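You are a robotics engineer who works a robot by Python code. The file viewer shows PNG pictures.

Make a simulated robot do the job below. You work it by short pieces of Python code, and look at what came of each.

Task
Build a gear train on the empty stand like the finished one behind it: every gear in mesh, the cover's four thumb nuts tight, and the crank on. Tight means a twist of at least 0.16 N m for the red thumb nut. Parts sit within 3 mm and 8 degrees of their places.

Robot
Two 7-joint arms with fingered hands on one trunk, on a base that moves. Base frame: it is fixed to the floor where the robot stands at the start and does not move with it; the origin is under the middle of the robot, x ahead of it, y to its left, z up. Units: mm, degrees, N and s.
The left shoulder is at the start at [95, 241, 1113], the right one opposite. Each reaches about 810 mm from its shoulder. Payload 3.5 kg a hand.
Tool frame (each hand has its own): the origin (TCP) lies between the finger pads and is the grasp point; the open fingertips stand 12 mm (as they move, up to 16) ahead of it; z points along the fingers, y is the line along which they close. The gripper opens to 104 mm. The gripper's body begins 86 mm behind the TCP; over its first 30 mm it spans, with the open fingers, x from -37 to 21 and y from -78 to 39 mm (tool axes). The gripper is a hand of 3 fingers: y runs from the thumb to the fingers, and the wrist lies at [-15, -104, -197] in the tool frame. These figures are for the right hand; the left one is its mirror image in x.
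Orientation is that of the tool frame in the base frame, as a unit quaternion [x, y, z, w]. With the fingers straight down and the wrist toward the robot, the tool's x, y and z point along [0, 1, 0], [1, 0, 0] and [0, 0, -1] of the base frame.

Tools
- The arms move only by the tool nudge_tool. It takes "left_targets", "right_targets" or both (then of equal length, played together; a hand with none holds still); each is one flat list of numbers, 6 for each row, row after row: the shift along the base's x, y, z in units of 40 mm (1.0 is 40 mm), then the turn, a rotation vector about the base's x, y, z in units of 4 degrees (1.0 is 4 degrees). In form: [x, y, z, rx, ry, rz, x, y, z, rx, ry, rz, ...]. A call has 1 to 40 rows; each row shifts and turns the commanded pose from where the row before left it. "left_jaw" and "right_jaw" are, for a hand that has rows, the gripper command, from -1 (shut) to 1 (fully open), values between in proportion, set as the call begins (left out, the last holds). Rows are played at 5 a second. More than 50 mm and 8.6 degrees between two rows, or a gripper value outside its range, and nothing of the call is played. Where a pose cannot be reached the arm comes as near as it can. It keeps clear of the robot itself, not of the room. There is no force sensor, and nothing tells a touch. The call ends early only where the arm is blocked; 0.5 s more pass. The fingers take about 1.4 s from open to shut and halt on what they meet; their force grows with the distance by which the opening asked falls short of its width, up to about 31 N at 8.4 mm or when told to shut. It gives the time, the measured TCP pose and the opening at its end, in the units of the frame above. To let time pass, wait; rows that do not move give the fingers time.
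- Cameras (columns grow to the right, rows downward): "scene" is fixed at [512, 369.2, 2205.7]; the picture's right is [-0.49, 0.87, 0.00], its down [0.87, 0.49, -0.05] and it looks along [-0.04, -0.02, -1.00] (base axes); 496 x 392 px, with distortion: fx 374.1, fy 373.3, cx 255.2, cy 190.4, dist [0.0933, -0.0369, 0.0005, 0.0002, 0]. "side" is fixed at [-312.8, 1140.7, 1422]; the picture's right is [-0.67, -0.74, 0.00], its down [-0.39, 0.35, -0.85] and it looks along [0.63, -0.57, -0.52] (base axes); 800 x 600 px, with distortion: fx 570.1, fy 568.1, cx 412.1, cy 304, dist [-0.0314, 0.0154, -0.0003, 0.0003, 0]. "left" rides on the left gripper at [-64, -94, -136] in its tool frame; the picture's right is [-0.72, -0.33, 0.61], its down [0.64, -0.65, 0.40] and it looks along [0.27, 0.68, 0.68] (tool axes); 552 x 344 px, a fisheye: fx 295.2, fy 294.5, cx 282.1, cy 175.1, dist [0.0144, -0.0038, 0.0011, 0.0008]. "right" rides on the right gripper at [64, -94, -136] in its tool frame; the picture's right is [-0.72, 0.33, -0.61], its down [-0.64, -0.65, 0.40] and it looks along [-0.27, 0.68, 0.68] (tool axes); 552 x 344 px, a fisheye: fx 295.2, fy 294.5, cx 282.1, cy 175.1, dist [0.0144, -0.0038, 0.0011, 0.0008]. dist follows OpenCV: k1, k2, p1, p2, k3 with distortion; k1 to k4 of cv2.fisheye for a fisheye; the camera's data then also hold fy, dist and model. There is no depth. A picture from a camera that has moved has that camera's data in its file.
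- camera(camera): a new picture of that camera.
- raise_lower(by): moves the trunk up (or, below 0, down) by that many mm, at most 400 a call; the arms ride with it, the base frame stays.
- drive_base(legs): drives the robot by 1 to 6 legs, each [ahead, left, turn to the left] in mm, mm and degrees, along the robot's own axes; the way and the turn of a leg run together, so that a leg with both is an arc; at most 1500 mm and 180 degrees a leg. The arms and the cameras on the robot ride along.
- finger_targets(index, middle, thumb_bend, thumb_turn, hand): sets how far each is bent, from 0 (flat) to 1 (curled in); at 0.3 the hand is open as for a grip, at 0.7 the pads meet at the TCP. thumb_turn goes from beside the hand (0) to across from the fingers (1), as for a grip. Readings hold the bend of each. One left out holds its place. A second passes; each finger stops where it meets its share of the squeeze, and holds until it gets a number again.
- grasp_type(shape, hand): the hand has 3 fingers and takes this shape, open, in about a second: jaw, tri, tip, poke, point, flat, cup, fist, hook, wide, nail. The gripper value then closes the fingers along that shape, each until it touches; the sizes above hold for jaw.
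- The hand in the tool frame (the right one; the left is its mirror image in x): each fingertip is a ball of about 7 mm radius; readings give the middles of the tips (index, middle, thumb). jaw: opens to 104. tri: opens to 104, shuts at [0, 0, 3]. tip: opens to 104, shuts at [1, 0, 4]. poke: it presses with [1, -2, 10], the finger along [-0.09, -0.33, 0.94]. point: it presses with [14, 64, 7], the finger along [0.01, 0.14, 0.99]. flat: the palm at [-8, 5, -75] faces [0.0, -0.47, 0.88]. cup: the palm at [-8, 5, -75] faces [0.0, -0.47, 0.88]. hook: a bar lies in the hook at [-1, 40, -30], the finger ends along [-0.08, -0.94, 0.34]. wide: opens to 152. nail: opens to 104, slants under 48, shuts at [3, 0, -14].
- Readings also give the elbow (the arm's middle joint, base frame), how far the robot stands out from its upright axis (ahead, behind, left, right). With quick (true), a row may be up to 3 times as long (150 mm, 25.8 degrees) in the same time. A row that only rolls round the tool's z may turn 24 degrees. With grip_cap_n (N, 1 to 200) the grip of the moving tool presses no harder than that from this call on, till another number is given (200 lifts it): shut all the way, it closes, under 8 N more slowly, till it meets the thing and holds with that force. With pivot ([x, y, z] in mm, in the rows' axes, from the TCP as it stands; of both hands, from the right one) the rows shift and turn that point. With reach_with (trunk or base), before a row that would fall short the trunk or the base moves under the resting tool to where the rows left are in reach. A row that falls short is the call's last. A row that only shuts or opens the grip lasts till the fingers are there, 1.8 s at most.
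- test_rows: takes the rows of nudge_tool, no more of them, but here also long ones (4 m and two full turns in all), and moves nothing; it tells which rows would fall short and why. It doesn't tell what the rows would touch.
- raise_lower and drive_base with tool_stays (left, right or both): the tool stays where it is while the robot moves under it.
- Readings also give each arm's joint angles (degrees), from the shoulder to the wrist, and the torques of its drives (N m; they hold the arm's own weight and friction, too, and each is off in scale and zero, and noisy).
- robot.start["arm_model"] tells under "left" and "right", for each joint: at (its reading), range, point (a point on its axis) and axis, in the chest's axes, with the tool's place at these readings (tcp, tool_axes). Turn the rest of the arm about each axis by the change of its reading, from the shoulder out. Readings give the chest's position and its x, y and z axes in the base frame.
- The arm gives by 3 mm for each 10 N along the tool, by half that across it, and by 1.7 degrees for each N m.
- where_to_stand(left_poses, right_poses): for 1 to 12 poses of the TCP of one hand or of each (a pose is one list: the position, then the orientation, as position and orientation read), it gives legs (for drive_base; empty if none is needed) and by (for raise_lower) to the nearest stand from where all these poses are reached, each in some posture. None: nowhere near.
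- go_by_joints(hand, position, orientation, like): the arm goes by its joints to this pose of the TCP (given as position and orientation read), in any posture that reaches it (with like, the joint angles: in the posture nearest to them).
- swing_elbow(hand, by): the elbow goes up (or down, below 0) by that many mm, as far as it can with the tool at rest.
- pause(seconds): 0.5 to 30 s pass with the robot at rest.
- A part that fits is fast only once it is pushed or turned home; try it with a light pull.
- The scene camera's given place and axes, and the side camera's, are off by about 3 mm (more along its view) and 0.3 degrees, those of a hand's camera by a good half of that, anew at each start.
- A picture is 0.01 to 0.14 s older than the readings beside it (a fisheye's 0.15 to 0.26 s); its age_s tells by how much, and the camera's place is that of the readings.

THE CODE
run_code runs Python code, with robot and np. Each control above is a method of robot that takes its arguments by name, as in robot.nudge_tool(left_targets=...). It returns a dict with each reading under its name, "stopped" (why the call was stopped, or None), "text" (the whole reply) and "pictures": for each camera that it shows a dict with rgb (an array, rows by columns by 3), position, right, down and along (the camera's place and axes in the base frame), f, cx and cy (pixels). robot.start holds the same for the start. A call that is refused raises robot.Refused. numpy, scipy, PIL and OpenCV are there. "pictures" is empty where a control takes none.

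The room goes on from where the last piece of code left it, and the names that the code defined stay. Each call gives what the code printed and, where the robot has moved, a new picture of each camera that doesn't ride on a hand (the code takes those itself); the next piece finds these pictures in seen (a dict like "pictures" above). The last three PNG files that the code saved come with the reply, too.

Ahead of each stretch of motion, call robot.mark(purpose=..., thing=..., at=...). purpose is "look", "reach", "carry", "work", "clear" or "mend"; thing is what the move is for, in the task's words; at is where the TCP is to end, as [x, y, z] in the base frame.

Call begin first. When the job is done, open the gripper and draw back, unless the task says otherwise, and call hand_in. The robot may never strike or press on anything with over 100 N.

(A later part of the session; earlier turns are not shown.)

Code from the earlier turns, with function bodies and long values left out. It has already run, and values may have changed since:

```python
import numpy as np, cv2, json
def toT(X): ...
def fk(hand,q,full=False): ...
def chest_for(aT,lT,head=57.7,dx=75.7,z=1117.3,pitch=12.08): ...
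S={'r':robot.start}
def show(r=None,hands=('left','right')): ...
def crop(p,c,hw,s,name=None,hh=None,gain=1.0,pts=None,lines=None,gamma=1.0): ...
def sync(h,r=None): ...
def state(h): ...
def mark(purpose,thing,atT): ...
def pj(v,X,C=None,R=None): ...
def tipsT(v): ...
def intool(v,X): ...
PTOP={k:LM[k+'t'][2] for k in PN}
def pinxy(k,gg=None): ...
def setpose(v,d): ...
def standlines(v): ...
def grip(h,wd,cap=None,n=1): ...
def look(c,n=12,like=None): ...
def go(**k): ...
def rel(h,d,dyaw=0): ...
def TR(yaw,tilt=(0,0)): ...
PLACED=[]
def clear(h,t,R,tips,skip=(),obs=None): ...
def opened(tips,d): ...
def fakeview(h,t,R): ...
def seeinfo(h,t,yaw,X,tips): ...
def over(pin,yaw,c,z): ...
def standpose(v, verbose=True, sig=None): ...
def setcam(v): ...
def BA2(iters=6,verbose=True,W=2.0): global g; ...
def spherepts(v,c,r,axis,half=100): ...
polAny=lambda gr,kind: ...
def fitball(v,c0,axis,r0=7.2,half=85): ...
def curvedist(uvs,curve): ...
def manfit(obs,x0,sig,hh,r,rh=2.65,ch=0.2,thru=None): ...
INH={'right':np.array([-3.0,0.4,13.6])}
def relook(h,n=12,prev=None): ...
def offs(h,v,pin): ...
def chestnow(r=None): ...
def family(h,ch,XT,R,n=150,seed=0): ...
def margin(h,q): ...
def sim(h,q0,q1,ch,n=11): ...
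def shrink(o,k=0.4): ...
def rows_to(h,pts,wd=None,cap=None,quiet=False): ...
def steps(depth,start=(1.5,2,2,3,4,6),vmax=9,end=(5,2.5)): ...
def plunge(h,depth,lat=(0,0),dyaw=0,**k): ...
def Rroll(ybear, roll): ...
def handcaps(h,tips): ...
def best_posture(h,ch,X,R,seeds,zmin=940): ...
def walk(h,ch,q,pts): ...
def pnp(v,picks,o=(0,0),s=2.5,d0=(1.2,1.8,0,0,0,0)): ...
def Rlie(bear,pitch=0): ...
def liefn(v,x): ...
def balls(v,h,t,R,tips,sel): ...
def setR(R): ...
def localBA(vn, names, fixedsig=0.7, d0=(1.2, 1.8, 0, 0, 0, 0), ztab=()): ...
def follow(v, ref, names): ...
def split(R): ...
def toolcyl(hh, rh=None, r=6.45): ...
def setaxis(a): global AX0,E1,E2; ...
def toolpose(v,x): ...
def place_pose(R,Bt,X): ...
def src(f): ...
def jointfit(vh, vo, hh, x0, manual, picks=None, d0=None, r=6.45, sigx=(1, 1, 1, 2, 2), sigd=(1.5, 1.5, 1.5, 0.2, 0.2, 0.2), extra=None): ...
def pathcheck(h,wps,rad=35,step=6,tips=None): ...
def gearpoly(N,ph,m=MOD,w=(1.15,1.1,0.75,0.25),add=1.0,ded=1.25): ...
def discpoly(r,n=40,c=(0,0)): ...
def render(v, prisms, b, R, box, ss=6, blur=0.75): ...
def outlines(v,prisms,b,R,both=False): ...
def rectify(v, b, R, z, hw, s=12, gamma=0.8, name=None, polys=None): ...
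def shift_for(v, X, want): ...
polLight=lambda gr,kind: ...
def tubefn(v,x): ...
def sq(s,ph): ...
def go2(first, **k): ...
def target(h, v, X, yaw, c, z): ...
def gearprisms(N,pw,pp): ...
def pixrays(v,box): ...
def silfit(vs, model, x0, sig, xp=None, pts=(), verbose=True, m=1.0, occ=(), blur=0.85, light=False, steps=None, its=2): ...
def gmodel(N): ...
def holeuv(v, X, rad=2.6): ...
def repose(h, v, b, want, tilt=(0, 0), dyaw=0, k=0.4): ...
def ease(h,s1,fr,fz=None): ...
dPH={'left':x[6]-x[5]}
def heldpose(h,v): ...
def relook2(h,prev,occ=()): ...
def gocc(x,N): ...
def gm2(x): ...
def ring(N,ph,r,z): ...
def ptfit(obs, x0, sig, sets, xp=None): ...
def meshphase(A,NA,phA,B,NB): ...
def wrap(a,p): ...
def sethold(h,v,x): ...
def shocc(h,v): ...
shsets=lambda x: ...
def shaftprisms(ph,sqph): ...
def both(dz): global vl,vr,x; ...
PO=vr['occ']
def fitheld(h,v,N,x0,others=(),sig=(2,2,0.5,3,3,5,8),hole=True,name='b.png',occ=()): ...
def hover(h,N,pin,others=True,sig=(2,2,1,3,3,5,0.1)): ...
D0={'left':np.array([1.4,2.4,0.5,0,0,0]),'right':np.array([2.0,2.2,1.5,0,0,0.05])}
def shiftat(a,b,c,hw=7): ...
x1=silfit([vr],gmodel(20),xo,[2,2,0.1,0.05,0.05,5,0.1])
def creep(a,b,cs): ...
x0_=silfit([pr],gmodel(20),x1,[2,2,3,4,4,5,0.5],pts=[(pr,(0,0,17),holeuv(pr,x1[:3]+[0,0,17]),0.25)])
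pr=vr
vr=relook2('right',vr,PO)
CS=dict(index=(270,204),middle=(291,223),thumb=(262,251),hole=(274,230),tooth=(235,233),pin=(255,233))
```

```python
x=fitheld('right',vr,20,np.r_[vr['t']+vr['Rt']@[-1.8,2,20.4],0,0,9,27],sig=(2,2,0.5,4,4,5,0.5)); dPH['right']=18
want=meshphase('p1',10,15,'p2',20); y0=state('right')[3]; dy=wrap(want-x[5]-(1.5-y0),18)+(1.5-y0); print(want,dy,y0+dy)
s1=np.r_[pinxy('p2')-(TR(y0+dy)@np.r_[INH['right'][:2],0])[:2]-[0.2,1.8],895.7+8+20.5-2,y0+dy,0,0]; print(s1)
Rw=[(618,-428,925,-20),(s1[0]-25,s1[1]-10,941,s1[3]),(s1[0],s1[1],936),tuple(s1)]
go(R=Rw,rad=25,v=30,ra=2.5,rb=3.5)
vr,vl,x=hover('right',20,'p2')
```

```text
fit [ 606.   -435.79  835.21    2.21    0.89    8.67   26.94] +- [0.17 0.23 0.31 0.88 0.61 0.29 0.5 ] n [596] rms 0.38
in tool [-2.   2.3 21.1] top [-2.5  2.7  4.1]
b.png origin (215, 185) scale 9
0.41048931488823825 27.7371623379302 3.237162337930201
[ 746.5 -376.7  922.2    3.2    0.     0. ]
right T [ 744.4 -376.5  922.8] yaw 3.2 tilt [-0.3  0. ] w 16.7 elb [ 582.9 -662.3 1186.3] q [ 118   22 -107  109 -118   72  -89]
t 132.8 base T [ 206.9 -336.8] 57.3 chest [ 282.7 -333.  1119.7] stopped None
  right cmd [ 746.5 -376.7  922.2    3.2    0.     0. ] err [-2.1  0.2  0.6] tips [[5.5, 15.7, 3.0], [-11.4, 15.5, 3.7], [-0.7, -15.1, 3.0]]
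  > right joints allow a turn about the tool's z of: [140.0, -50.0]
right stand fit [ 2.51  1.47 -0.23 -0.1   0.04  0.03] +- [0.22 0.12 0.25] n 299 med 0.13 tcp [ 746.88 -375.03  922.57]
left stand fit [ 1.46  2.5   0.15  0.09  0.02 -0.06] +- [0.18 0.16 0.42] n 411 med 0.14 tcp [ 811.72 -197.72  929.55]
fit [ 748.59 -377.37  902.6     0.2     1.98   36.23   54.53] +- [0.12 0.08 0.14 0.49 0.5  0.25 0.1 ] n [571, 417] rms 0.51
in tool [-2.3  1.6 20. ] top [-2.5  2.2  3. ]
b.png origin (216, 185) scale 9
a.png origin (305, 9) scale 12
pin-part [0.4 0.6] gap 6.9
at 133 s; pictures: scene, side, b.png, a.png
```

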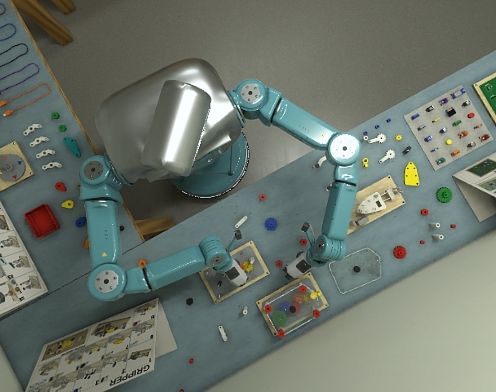

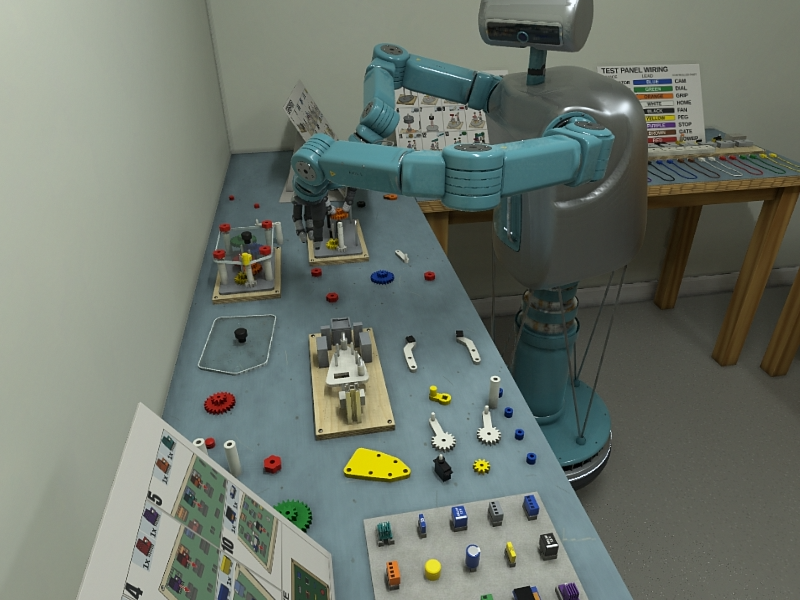

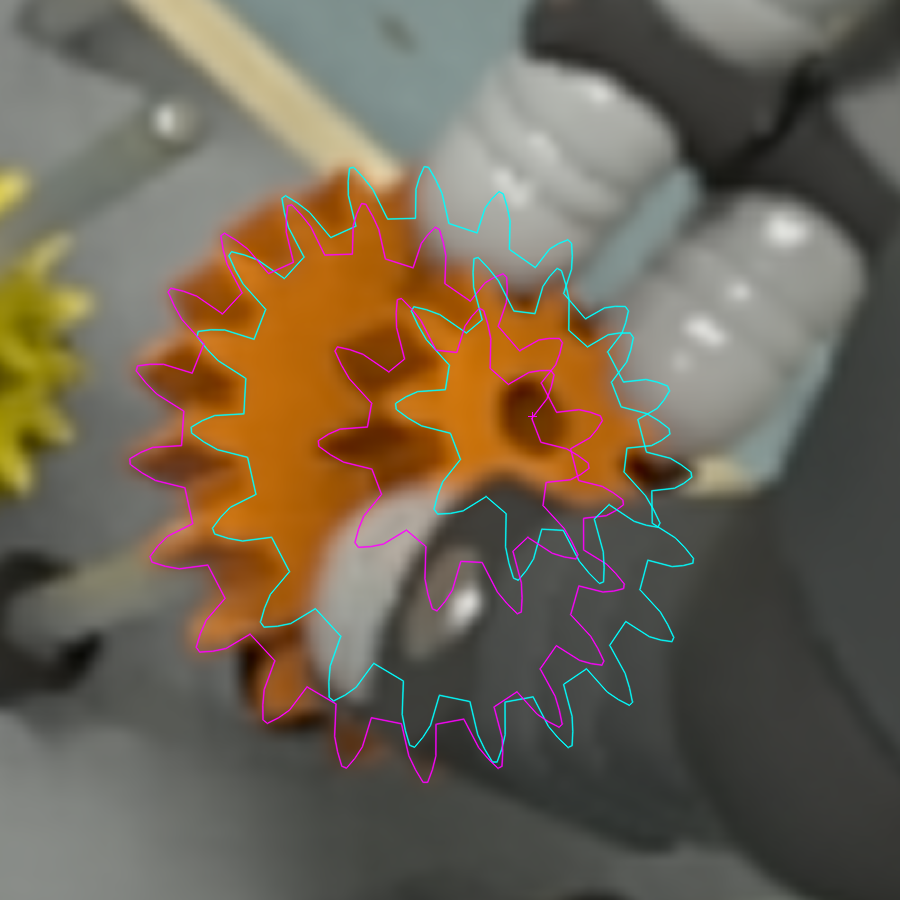

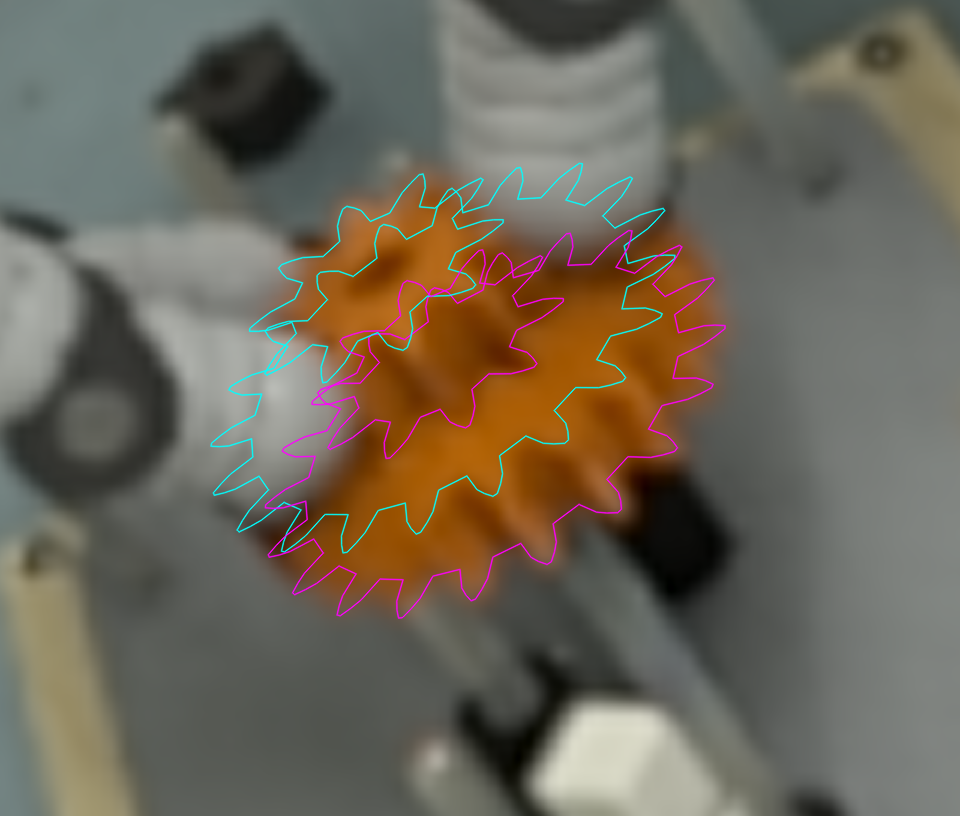

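```python
def recheck(h,N,pin,v,w,dz,hole=True,sig=(1,1,0.6,2,2,3,0.1)):
    o='left' if h=='right' else 'right'; x=heldpose(h,v); x[2]+=dz; oc=PO+gocc(x,N)
    v=relook2(h,v,oc); x=heldpose(h,v); print('by hand pose',np.round(pinxy(pin)-x[:2],2),round(x[2],1))
    ws=[]
    if w is not None: w=relook2(o,w,oc); ws=[w]
    x=fitheld(h,v,N,x,others=ws,sig=sig,hole=hole,occ=[(np.r_[pinxy('p0'),838],np.r_[pinxy('p0'),907],6.5)])
    if ws: pr_,b,R=gmodel(N)(x); crop(w['p'],pj(w,b)[0],40,12,'a.png',hh=34,gamma=0.8,lines=outlines(w,pr_,b,R,True))
    print('pin-part',np.round(pinxy(pin)-x[:2],2),'gap %.1f'%(x[2]-PTOP[pin])); return v,w,x
s1=repose('right',vr,x[:3],np.r_[pinxy('p2'),PTOP['p2']+2.4],tilt=(-0.2,-1.5)); print(s1)
rows_to('right',ease('right',s1,[0.55,1],[0.5,1]))
vr,vl,x=recheck('right',20,'p2',vr,vl,-4.5)
```

```text
[ 746.2 -376.3  917.6    3.2   -0.2   -1.5]
right T [ 744.3 -376.4  917.8] yaw 3.3 tilt [-0.1 -1.6] w 16.7 elb [ 580.7 -663.  1184.3] q [ 118   22 -109  110 -120   72  -86]
t 133.6 base T [ 206.9 -336.8] 57.3 chest [ 282.4 -332.9 1120.1] stopped None
  right cmd [ 746.2 -376.3  917.6    3.2   -0.2   -1.5] err [-1.9 -0.1  0.2] tips [[5.6, 15.4, 4.1], [-11.4, 15.5, 3.7], [-0.7, -15.1, 3.0]]
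right stand fit [ 2.16  2.27 -0.37 -0.11 -0.   -0.14] +- [0.19 0.1  0.24] n 286 med 0.12 tcp [ 746.48 -374.15  917.43]
by hand pose [ 0.2 -0.3] 897.5
left stand fit [ 1.41  2.34  0.31  0.07  0.01 -0.05] +- [0.19 0.16 0.42] n 408 med 0.12 tcp [ 811.71 -197.73  929.61]
fit [ 748.51 -375.87  897.9     1.44    0.48   37.02   54.48] +- [0.12 0.09 0.14 0.5  0.54 0.27 0.1 ] n [584, 420] rms 0.48
in tool [-1.7  1.4 19.6] top [-2.3  2.   2.6]
b.png origin (216, 185) scale 9
a.png origin (308, 13) scale 12
pin-part [ 0.5 -0.9] gap 2.2
at 134 s; pictures: scene, side, b.png, a.png
```

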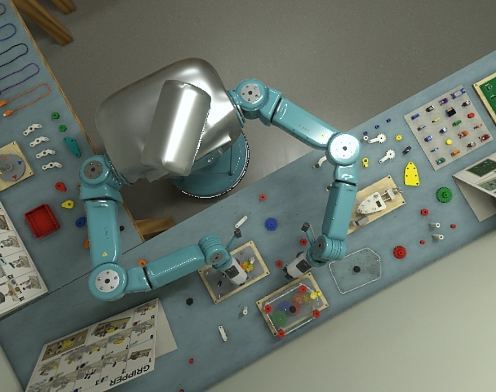

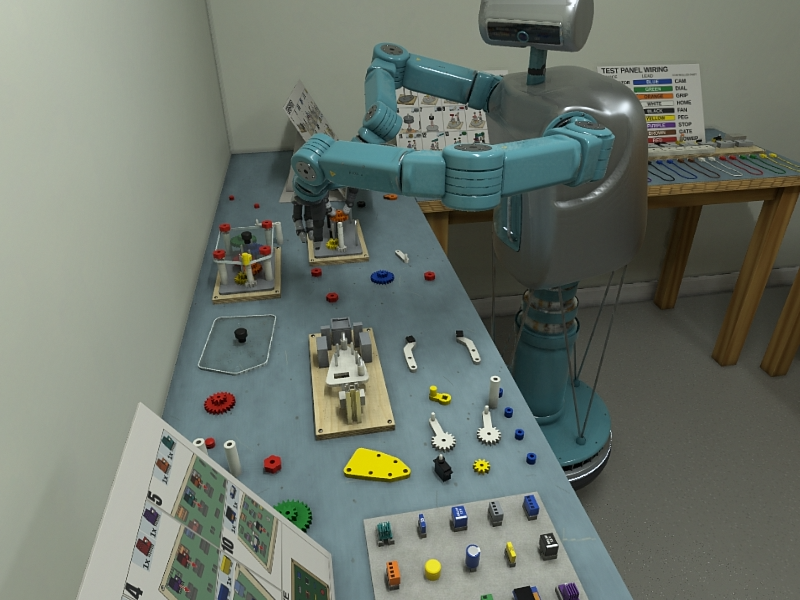

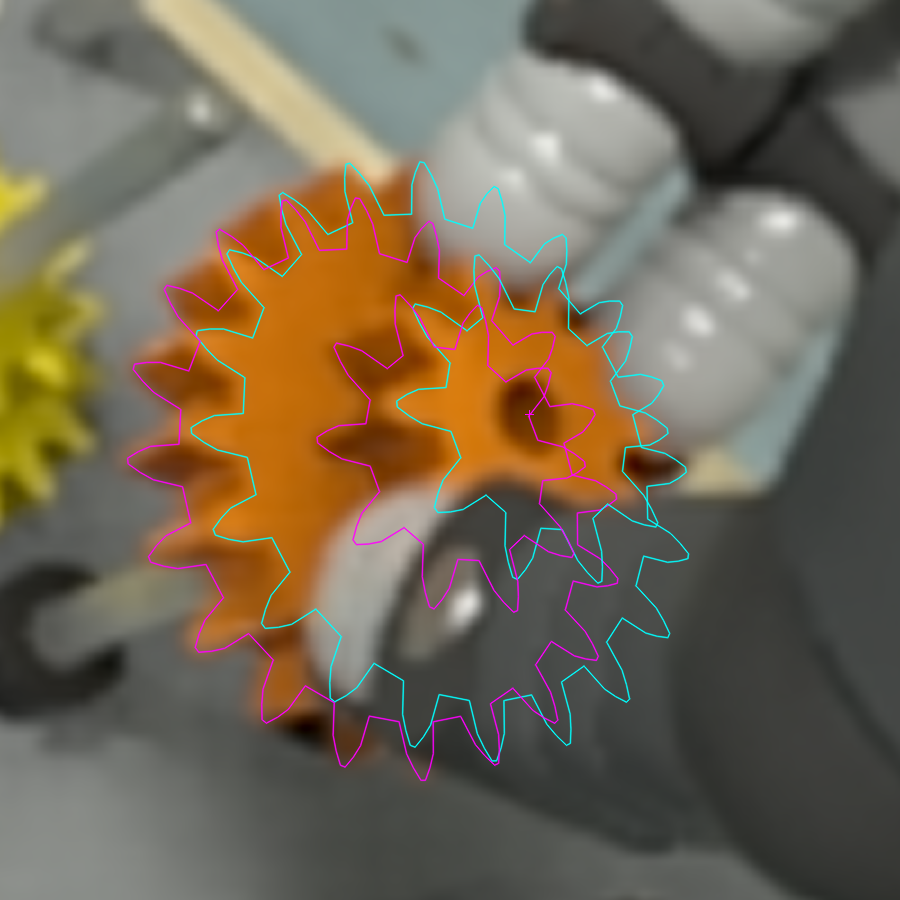

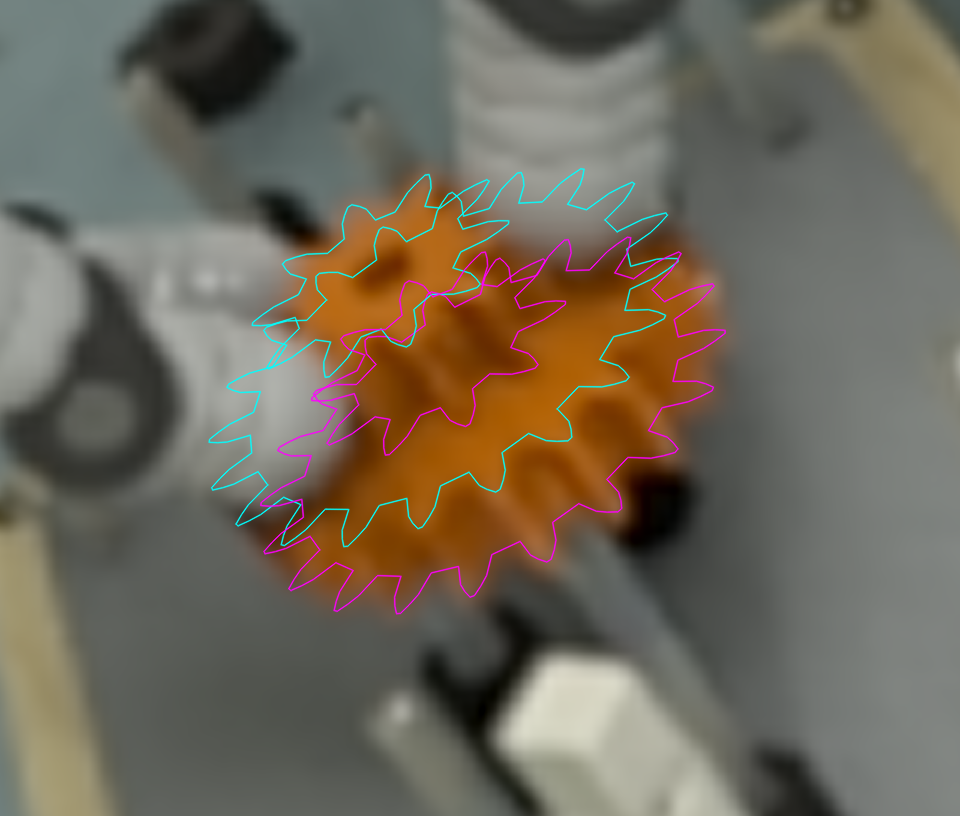

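```python
s=state('right')
rows_to('right',[s+[0.25,-0.5,z,0,0,0] for z in (-0.8,-2.2,-4,-6,-8)])
vr,vl,x=recheck('right',20,'p2',vr,vl,-8)
```

```text
right T [ 744.4 -376.9  909.9] yaw 3.2 tilt [-0.1 -1.6] w 16.5 elb [ 583.5 -662.4 1183.3] q [ 117   22 -109  110 -122   72  -86]
t 135.0 base T [ 206.9 -336.8] 57.3 chest [ 282.5 -332.9 1120.1] stopped None
  right cmd [ 746.4 -376.8  909.6    3.2   -0.2   -1.5] err [-2.  -0.2  0.3] tips [[5.6, 15.4, 4.1], [-11.4, 15.5, 3.7], [-0.7, -15.1, 3.0]]
right stand fit [ 2.18  1.71 -1.2  -0.14 -0.02 -0.02] +- [0.16 0.09 0.23] n 276 med 0.12 tcp [ 746.59 -375.24  908.7 ]
by hand pose [0.4 0.2] 889.2
left stand fit [ 1.41  2.4   0.2   0.08 -0.   -0.07] +- [0.18 0.17 0.45] n 410 med 0.13 tcp [ 811.68 -197.81  929.5 ]
fit [ 749.09 -377.22  888.72    0.86    0.18   37.14   54.48] +- [0.13 0.09 0.15 0.5  0.57 0.28 0.1 ] n [588, 371] rms 0.47
in tool [-2.   1.8 20. ] top [-2.4  2.3  3.1]
b.png origin (216, 185) scale 9
a.png origin (312, 19) scale 12
pin-part [-0.1  0.5] gap -6.9
at 135 s; pictures: scene, side, b.png, a.png
```

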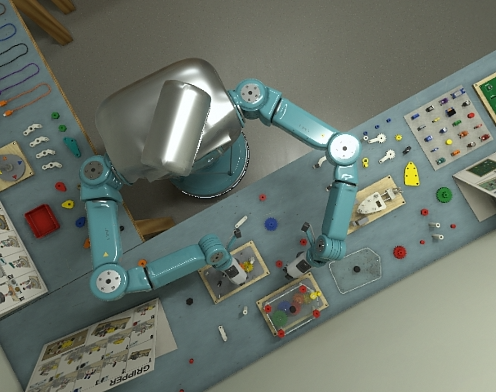

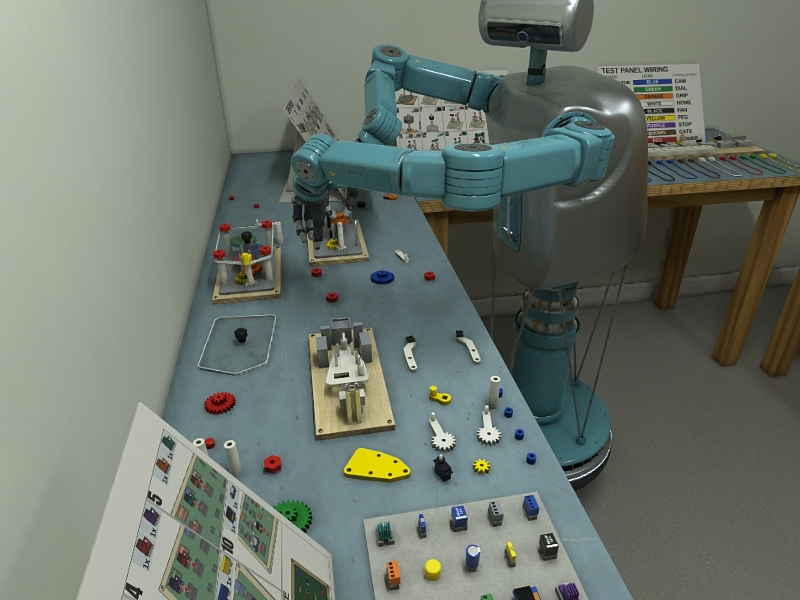

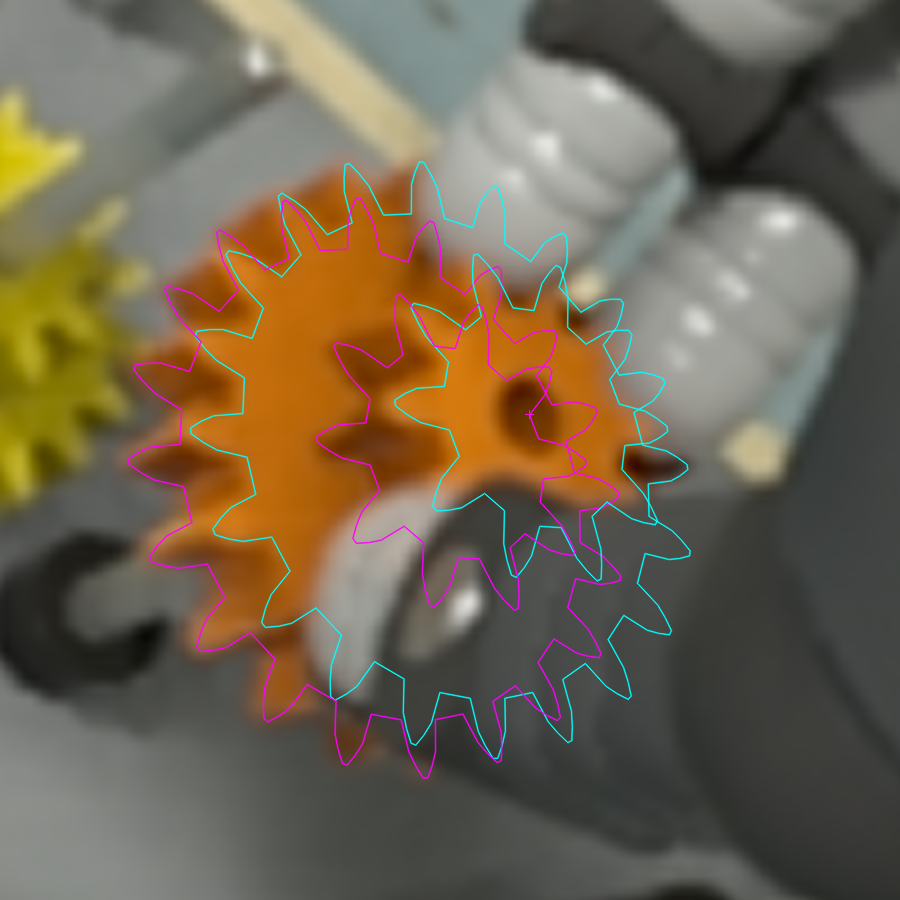

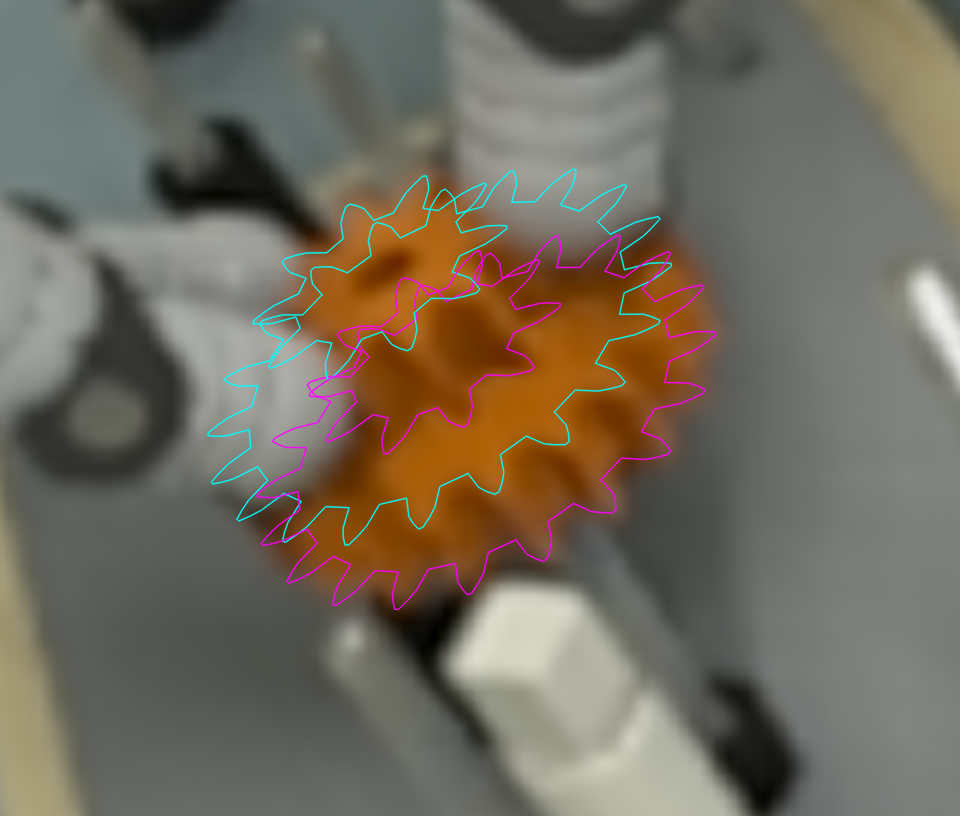

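```python
s=state('right'); zz=np.cumsum([3,5,7,7,6,4,2.5,2.5,2])
rows_to('right',[s+[0.3,0.4,-z,-0.6*min(1,z/20),0,0] for z in zz])
vr,vl,x=recheck('right',20,'p2',vr,vl,-39,hole=False)
```

```text
right T [ 744.  -377.4  871.2] yaw 2.9 tilt [-0.1 -1.5] w 16.0 elb [ 589.1 -653.  1159.3] q [ 113   21 -112  109 -127   70  -82]
t 137.1 base T [ 206.9 -336.8] 57.3 chest [ 282.5 -332.9 1120.1] stopped None
  right cmd [ 746.7 -376.4  870.6    2.6   -0.2   -1.5] err [-2.8 -1.   0.6] tips [[6.4, 14.9, 3.2], [-11.4, 15.5, 3.7], [-1.9, -15.6, 3.6]]
right stand fit [ 2.94  2.75  0.37 -0.06 -0.04 -0.14] +- [0.07 0.06 0.19] n 255 med 0.12 tcp [ 746.9  -374.61  871.57]
by hand pose [-0.3 -0.1] 851.6
left stand fit [ 1.4   2.61  0.11  0.02  0.05 -0.05] +- [0.21 0.17 0.38] n 405 med 0.14 tcp [ 811.67 -197.61  929.41]
fit [ 749.25 -376.5   850.66    4.93    0.34   38.08   53.99] +- [0.16 0.12 0.22 0.67 0.74 0.31 0.1 ] n [544, 312] rms 0.79
in tool [-1.9  1.7 21. ] top [-3.4  2.2  4. ]
b.png origin (215, 185) scale 9
a.png origin (328, 43) scale 12
pin-part [-0.2 -0.2] gap -45.0
at 137 s; pictures: scene, side, b.png, a.png
```

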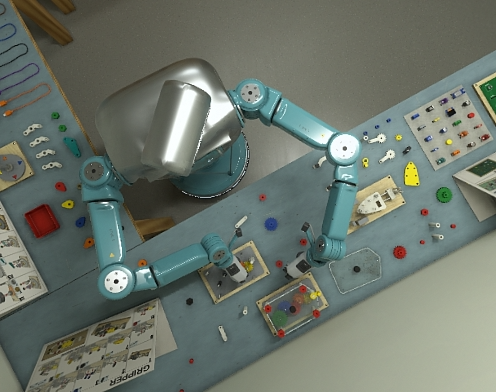

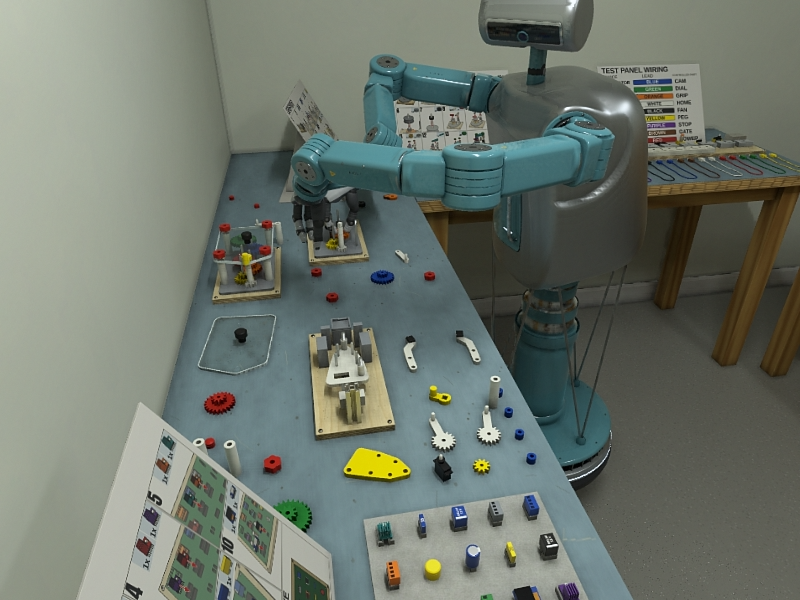

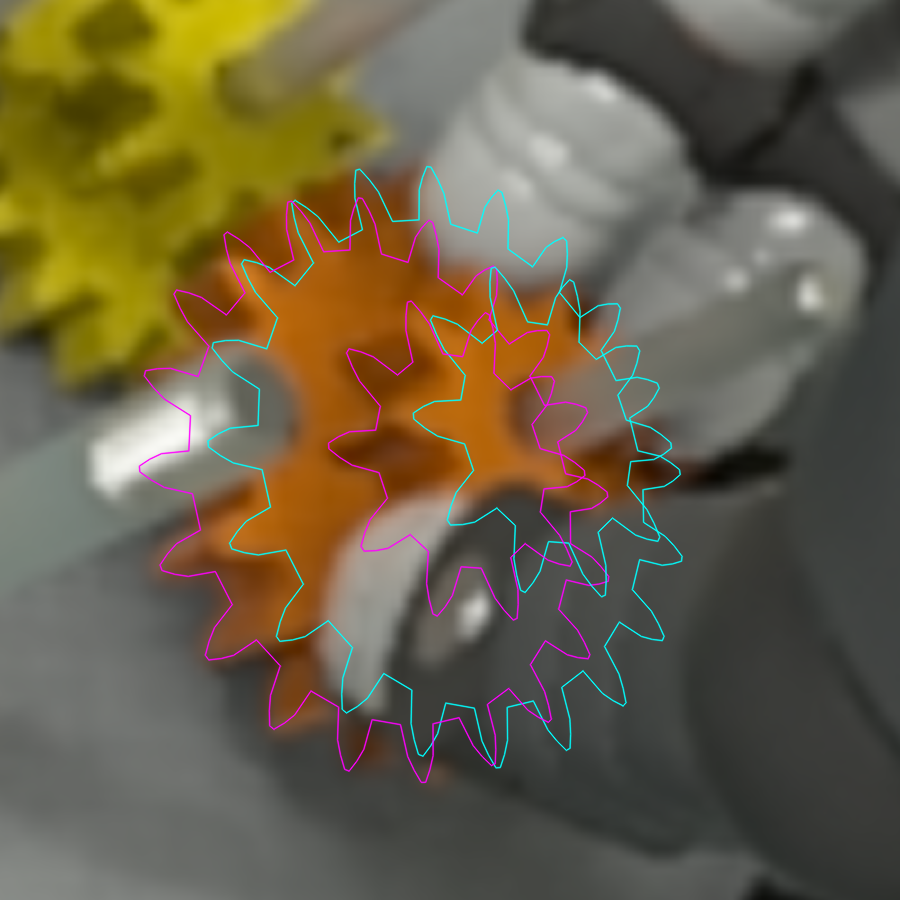

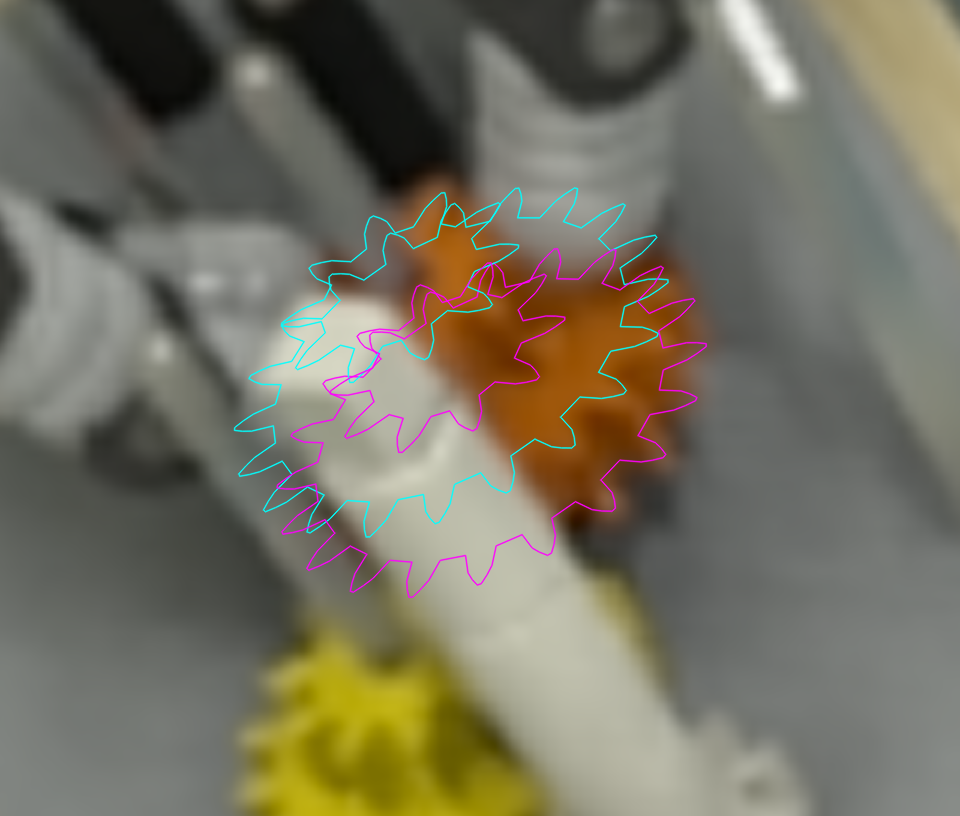

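```python
s=state('right'); rows_to('right',[s+[0,0,-z,0,0,0] for z in (2,3.8)])
vr=relook2('right',vr,PO+gocc(x,20)); print(heldpose('right',vr))
print(clear('right',vr['t'],vr['Rt'],opened(S['r']['right_fingertips'],12),skip=('p2',)))
```

```text
right T [ 745.1 -377.6  867.5] yaw 2.9 tilt [-0.2 -1.5] w 16.0 elb [ 591.4 -656.6 1155.5] q [ 112   20 -112  109 -128   70  -82]
t 137.7 base T [ 206.9 -336.8] 57.3 chest [ 282.4 -333.  1120.1] stopped None
  right cmd [ 746.7 -376.4  866.8    2.6   -0.2   -1.5] err [-1.7 -1.2  0.7] tips [[6.4, 14.9, 3.2], [-10.5, 14.5, 3.5], [-1.3, -15.8, 2.7]]
right stand fit [ 1.87  2.89  0.07  0.12  0.01 -0.07] +- [0.07 0.05 0.19] n 250 med 0.11 tcp [ 746.94 -374.72  867.57]
[ 749.3 -376.6  846.7    5.     0.4   38.1   54.1]
(7.2, 'p1')
at 138 s; pictures: scene, side
```

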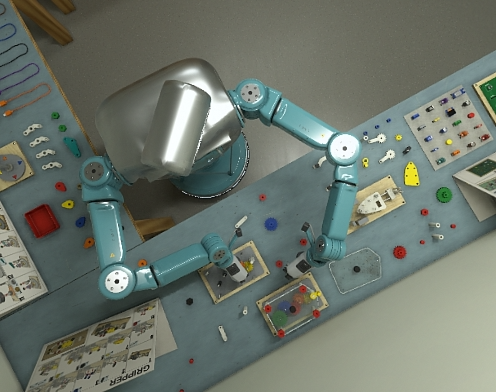

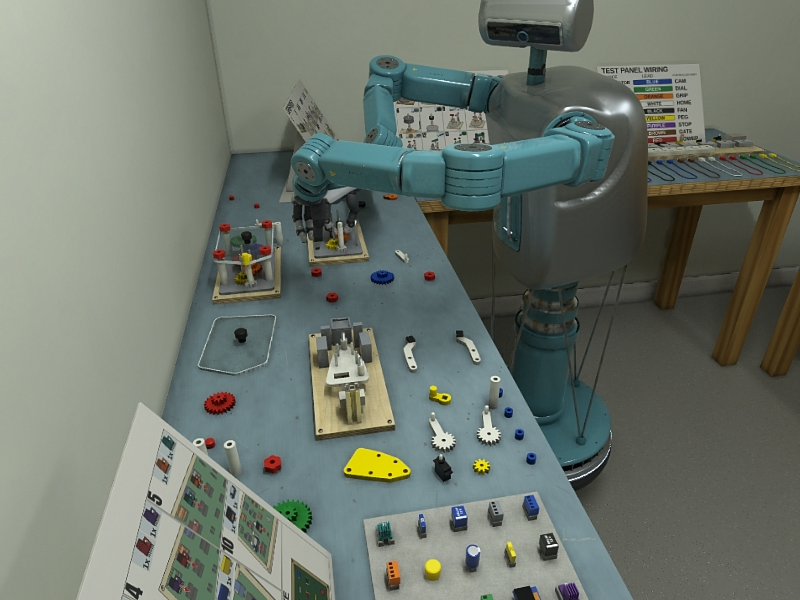

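```python
mark('clear','orange gear',rel('right',(0,0,62)))
grip('right',27)
xo=np.r_[pinxy('p2'),846.7,0,0,37.5,55.5]; PO=PO+gocc(xo,20)
PLACED.append((np.r_[pinxy('p2'),851],np.r_[pinxy('p2'),852],12,'p2'))
T_,R_,pts,axs=fk('left',[0,0,0,3,0,0,0],True); print(np.round(pts), np.linalg.norm(pts[5]-pts[1]))
def reachmap(h,base,items,z=1117.3,head=57.7):
    ch=chest_for(base[0],base[1],head=head,z=z); out={}
    T_,R_,pts,_=fk(h,[0]*7,True); sh=toT(ch[0]+ch[1]@pts[1])
    for k,(X,yaw) in items.items():
        w=np.array(X)+TR(yaw)@np.array([15 if h=='left' else -15,-104,-197]); out[k]=int(np.linalg.norm(w-sh))
    return np.round(sh),out
LI={'red':((975,157,840),10),'green':((866,397,840),35),'slvB':((553,234,868),-30),'slvB2':((553,234,868),110),'slvC':((938,306,868),25),'slvD':((979,295,868),25),'nutD':((888,304,832),25),'cover':((951,-11,840),0),'crank':((624,209,835),-10),'p3':((766,-404,880),5),'p5':((769,-465,900),-30),'s3':((806,-482,910),-45),'coverP':((759,-414,920),0)}
RI={'blue':((670,-205,840),0),'slvA':((893,-428,868),0),'nutA':((569,-187,832),0),'p4':((748,-434,885),0),'s4':((715,-483,908),-8),'s1':((712,-348,908),15),'s2far':((804,-346,908),190)}
for base in [(207,-337),(250,-220),(270,-200),(290,-200),(250,-170)]:
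    print(base,reachmap('left',base,LI)); print('     ',reachmap('right',base,RI))
```

```text
right T [ 745.  -377.5  867.2] yaw 2.9 tilt [-0.2 -1.5] w 26.0 elb [ 591.4 -656.6 1155.5] q [ 112   20 -112  109 -128   70  -82]
t 139.1 base T [ 206.9 -336.8] 57.3 chest [ 282.5 -332.9 1120.1] stopped None
tips [[6.1, 19.8, 4.6], [-11.0, 20.0, 3.3], [-1.7, -21.4, 2.5]] bend [0.6, 0.6, 0.6, 1.0]
[[  20.  174.    0.]
 [  20.  240.    0.]
 [  20.  240.  -91.]
 [  49.  241. -302.]
 [  25.  240. -392.]
 [  35.  240. -581.]
 [  38.  240. -636.]] 581.3661172468306
(207, -337) (array([ 302.,  -97., 1113.]), {'red': 625, 'green': 652, 'slvB': 432, 'slvB2': 358, 'slvC': 653, 'slvD': 681, 'nutD': 615, 'cover': 559, 'crank': 412, 'p3': 470, 'p5': 489, 's3': 534, 'coverP': 464})
      (array([ 302., -578., 1113.]), {'blue': 450, 'slvA': 507, 'nutA': 417, 'p4': 366, 's4': 321, 's1': 365, 's2far': 657})
(250, -220) (array([ 345.,   20., 1113.]), {'red': 546, 'green': 544, 'slvB': 309, 'slvB2': 259, 'slvC': 556, 'slvD': 588, 'nutD': 516, 'cover': 507, 'crank': 295, 'p3': 525, 'p5': 541, 's3': 577, 'coverP': 521})
      (array([ 345., -460., 1113.]), {'blue': 335, 'slvA': 446, 'nutA': 297, 'p4': 300, 's4': 265, 's1': 279, 's2far': 577})
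(270, -200) (array([ 365.,   40., 1113.]), {'red': 522, 'green': 516, 'slvB': 283, 'slvB2': 233, 'slvC': 529, 'slvD': 562, 'nutD': 489, 'cover': 489, 'crank': 269, 'p3': 530, 'p5': 545, 's3': 578, 'coverP': 526})
      (array([ 365., -440., 1113.]), {'blue': 307, 'slvA': 426, 'nutA': 271, 'p4': 280, 's4': 248, 's1': 255, 's2far': 553})
(290, -200) (array([ 385.,   40., 1113.]), {'red': 503, 'green': 501, 'slvB': 276, 'slvB2': 215, 'slvC': 511, 'slvD': 543, 'nutD': 472, 'cover': 469, 'crank': 257, 'p3': 519, 'p5': 533, 's3': 565, 'coverP': 515})
      (array([ 385., -440., 1113.]), {'blue': 295, 'slvA': 406, 'nutA': 265, 'p4': 260, 's4': 228, 's1': 235, 's2far': 534})
(250, -170) (array([ 345.,   70., 1113.]), {'red': 536, 'green': 515, 'slvB': 264, 'slvB2': 241, 'slvC': 535, 'slvD': 569, 'nutD': 493, 'cover': 511, 'crank': 260, 'p3': 566, 'p5': 581, 's3': 614, 'coverP': 562})
      (array([ 345., -410., 1113.]), {'blue': 301, 'slvA': 447, 'nutA': 254, 'p4': 302, 's4': 274, 's1': 271, 's2far': 567})
at 139 s; pictures: scene, side
```

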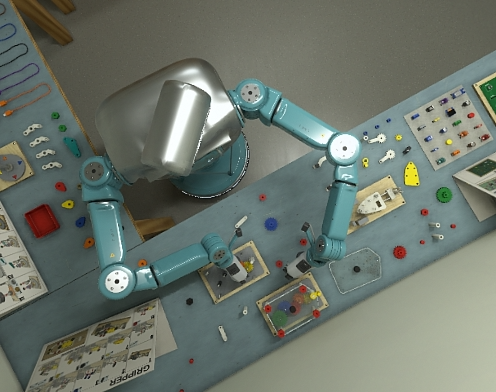

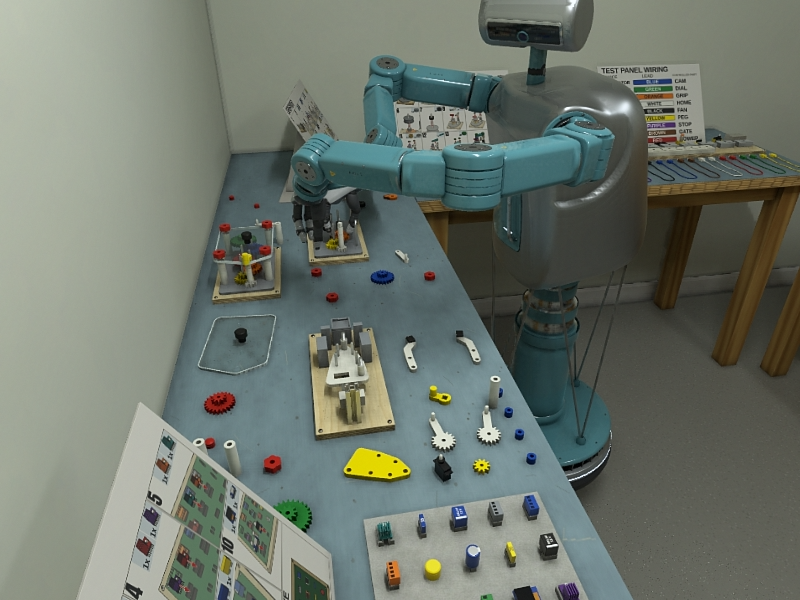

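```python
go(R=[rel('right',(0,0,48))],v=14,ra=1.5,rb=0.3,quiet=True)
Rw=[rel('right',(-2,-4,30)),(715,-520,955,6,0,0),(672,-740,950,13,0,0)]
Lw=[(812,-160,950,-55),(850,-30,955,-12)]
pathcheck('right',Rw,rad=22); pathcheck('left',Lw)
mark('reach','red gear',(974,155,840))
go(L=Lw,R=Rw,rad=22,ra=1)
```

```text
> right joints allow a turn about the tool's z of: [140.0, -50.0]
right [ 747. -376.  915.    3.   -0.   -2.] q [ 117   22 -108  110 -121   72  -86] e 0.0 elbow [ 583. -660. 1183.] (15.8, 'p3')
right [ 724. -479.  952.    5.   -0.   -0.] q [ 124   43 -109  123 -116   70  -99] e 0.0 elbow [ 524. -762. 1196.] (39.4, 's4')
right [ 699. -602.  953.    9.    0.    0.] q [ 128   70 -112  128 -112   63 -124] e 0.0 elbow [ 420. -848. 1163.] (109.6, 's4')
right [ 675. -726.  950.   13.    0.    0.] q [ 131   91 -112  121  -99   61 -160] e 0.0 elbow [ 322. -876. 1116.] (224.4, 's4')
right [ 672. -740.  950.   13.    0.    0.] q [ 131   93 -112  120  -97   61 -165] e 0.0 elbow [ 314. -876. 1112.] (238.0, 's4')
worst (31.7, 'p3', array([ 745., -380.,  935.,    3.,   -0.,   -1.]))
left [ 810. -200.  930.  -70.    0.    0.] q [108  37 -97  79 116 -56 -36] e 0.0 elbow [ 561.   65. 1138.] (106.4, 'shaft')
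left [ 820. -133.  951.  -46.    0.    0.] q [ 115   47 -104   88  104  -50   -9] e 0.0 elbow [ 526.  108. 1162.] (181.9, 'shaft')
left [841. -60. 954. -22.   0.   0.] q [ 120   52 -110   88   92  -49   16] e 0.0 elbow [ 505.  126. 1172.] (266.1, 'shaft')
left [850. -30. 955. -12.   0.   0.] q [ 122   52 -112   87   87  -50   26] e 0.1 elbow [ 501.  130. 1175.] (301.0, 'shaft')
worst (118.1, 'shaft', array([ 811., -189.,  935.,  -66.,    0.,    0.]))
left T [850.1 -29.5 954.8] yaw -11.9 tilt [0.1 0. ] w 28.5 elb [ 500.3  130.3 1168.7] q [ 122   53 -112   87   87  -50   26]
right T [ 670.3 -740.4  952. ] yaw 12.8 tilt [ 0.1 -0.1] w 26.6 elb [ 315.3 -876.2 1108.2] q [ 130   94 -110  120  -97   62 -165]
t 143.0 base T [ 206.9 -336.8] 57.3 chest [ 282.9 -334.4 1116.9] stopped None
  left cmd [850. -30. 955. -12.   0.   0.] err [ 0.1  0.5 -0.2] tips [[-6.2, 20.8, 4.3], [10.7, 21.5, 4.6], [0.0, -21.6, 3.1]]
  right cmd [ 672. -740.  950.   13.    0.    0.] err [-1.7 -0.4  2. ] tips [[6.0, 21.7, 4.2], [-11.0, 20.0, 3.3], [-1.7, -21.4, 2.5]]
  > left joints allow a turn about the tool's z of: [70.0, -120.0]
  > right joints allow a turn about the tool's z of: [340.0, 0.0]
at 143 s; pictures: scene, side
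```

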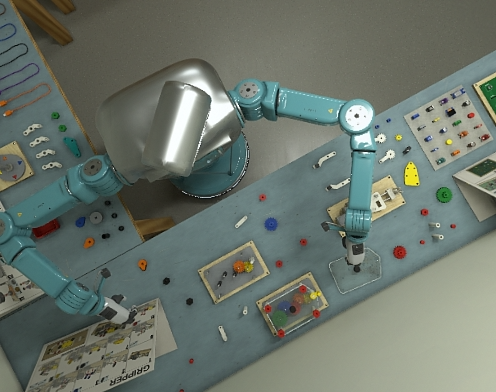

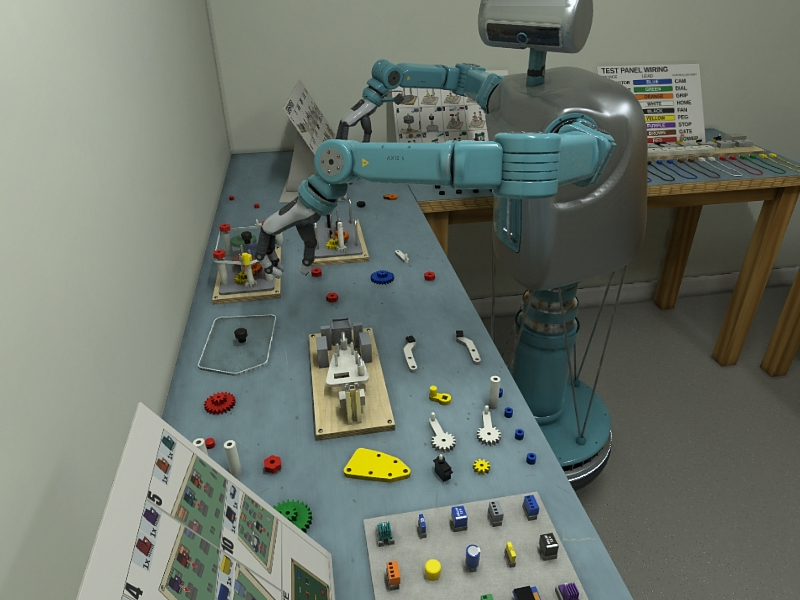

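```python
vc1=look('left',24); setpose(vc1,D0['left'])
crop(vc1['p'],(276,172),276,2.5,'a.png',hh=172,gamma=0.9)
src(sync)
r=robot.drive_base(legs=[[72,122,0]]); S['r']=r; sync('left'); sync('right'); show(); print(state('left'),state('right'))
vc2=look('left',24); setpose(vc2,D0['left'])
crop(vc2['p'],(276,172),276,2.5,'b.png',hh=172,gamma=0.9)
vr=look('right'); setpose(vr,D0['right']); vr['occ']=PO; standpose(vr,sig=np.array([6,6,2.5,.25,.25,.6]))
crop(vr['p'],(276,172),276,2.5,'c.png',hh=172,gamma=0.9,lines=standlines(vr))
```

```text
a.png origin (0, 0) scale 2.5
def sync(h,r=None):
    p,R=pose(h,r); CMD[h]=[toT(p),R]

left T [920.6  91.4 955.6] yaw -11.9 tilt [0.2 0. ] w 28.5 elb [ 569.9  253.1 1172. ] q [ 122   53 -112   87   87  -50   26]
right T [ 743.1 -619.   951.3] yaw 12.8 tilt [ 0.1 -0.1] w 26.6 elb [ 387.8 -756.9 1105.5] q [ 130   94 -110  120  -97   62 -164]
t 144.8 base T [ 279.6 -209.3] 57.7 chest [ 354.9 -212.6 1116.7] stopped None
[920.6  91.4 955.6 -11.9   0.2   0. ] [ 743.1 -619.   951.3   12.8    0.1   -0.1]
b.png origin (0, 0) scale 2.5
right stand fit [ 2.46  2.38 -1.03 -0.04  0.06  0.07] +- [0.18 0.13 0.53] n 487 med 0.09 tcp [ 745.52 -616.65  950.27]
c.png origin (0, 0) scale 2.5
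at 145 s; pictures: scene, side, a.png, b.png, c.png
```

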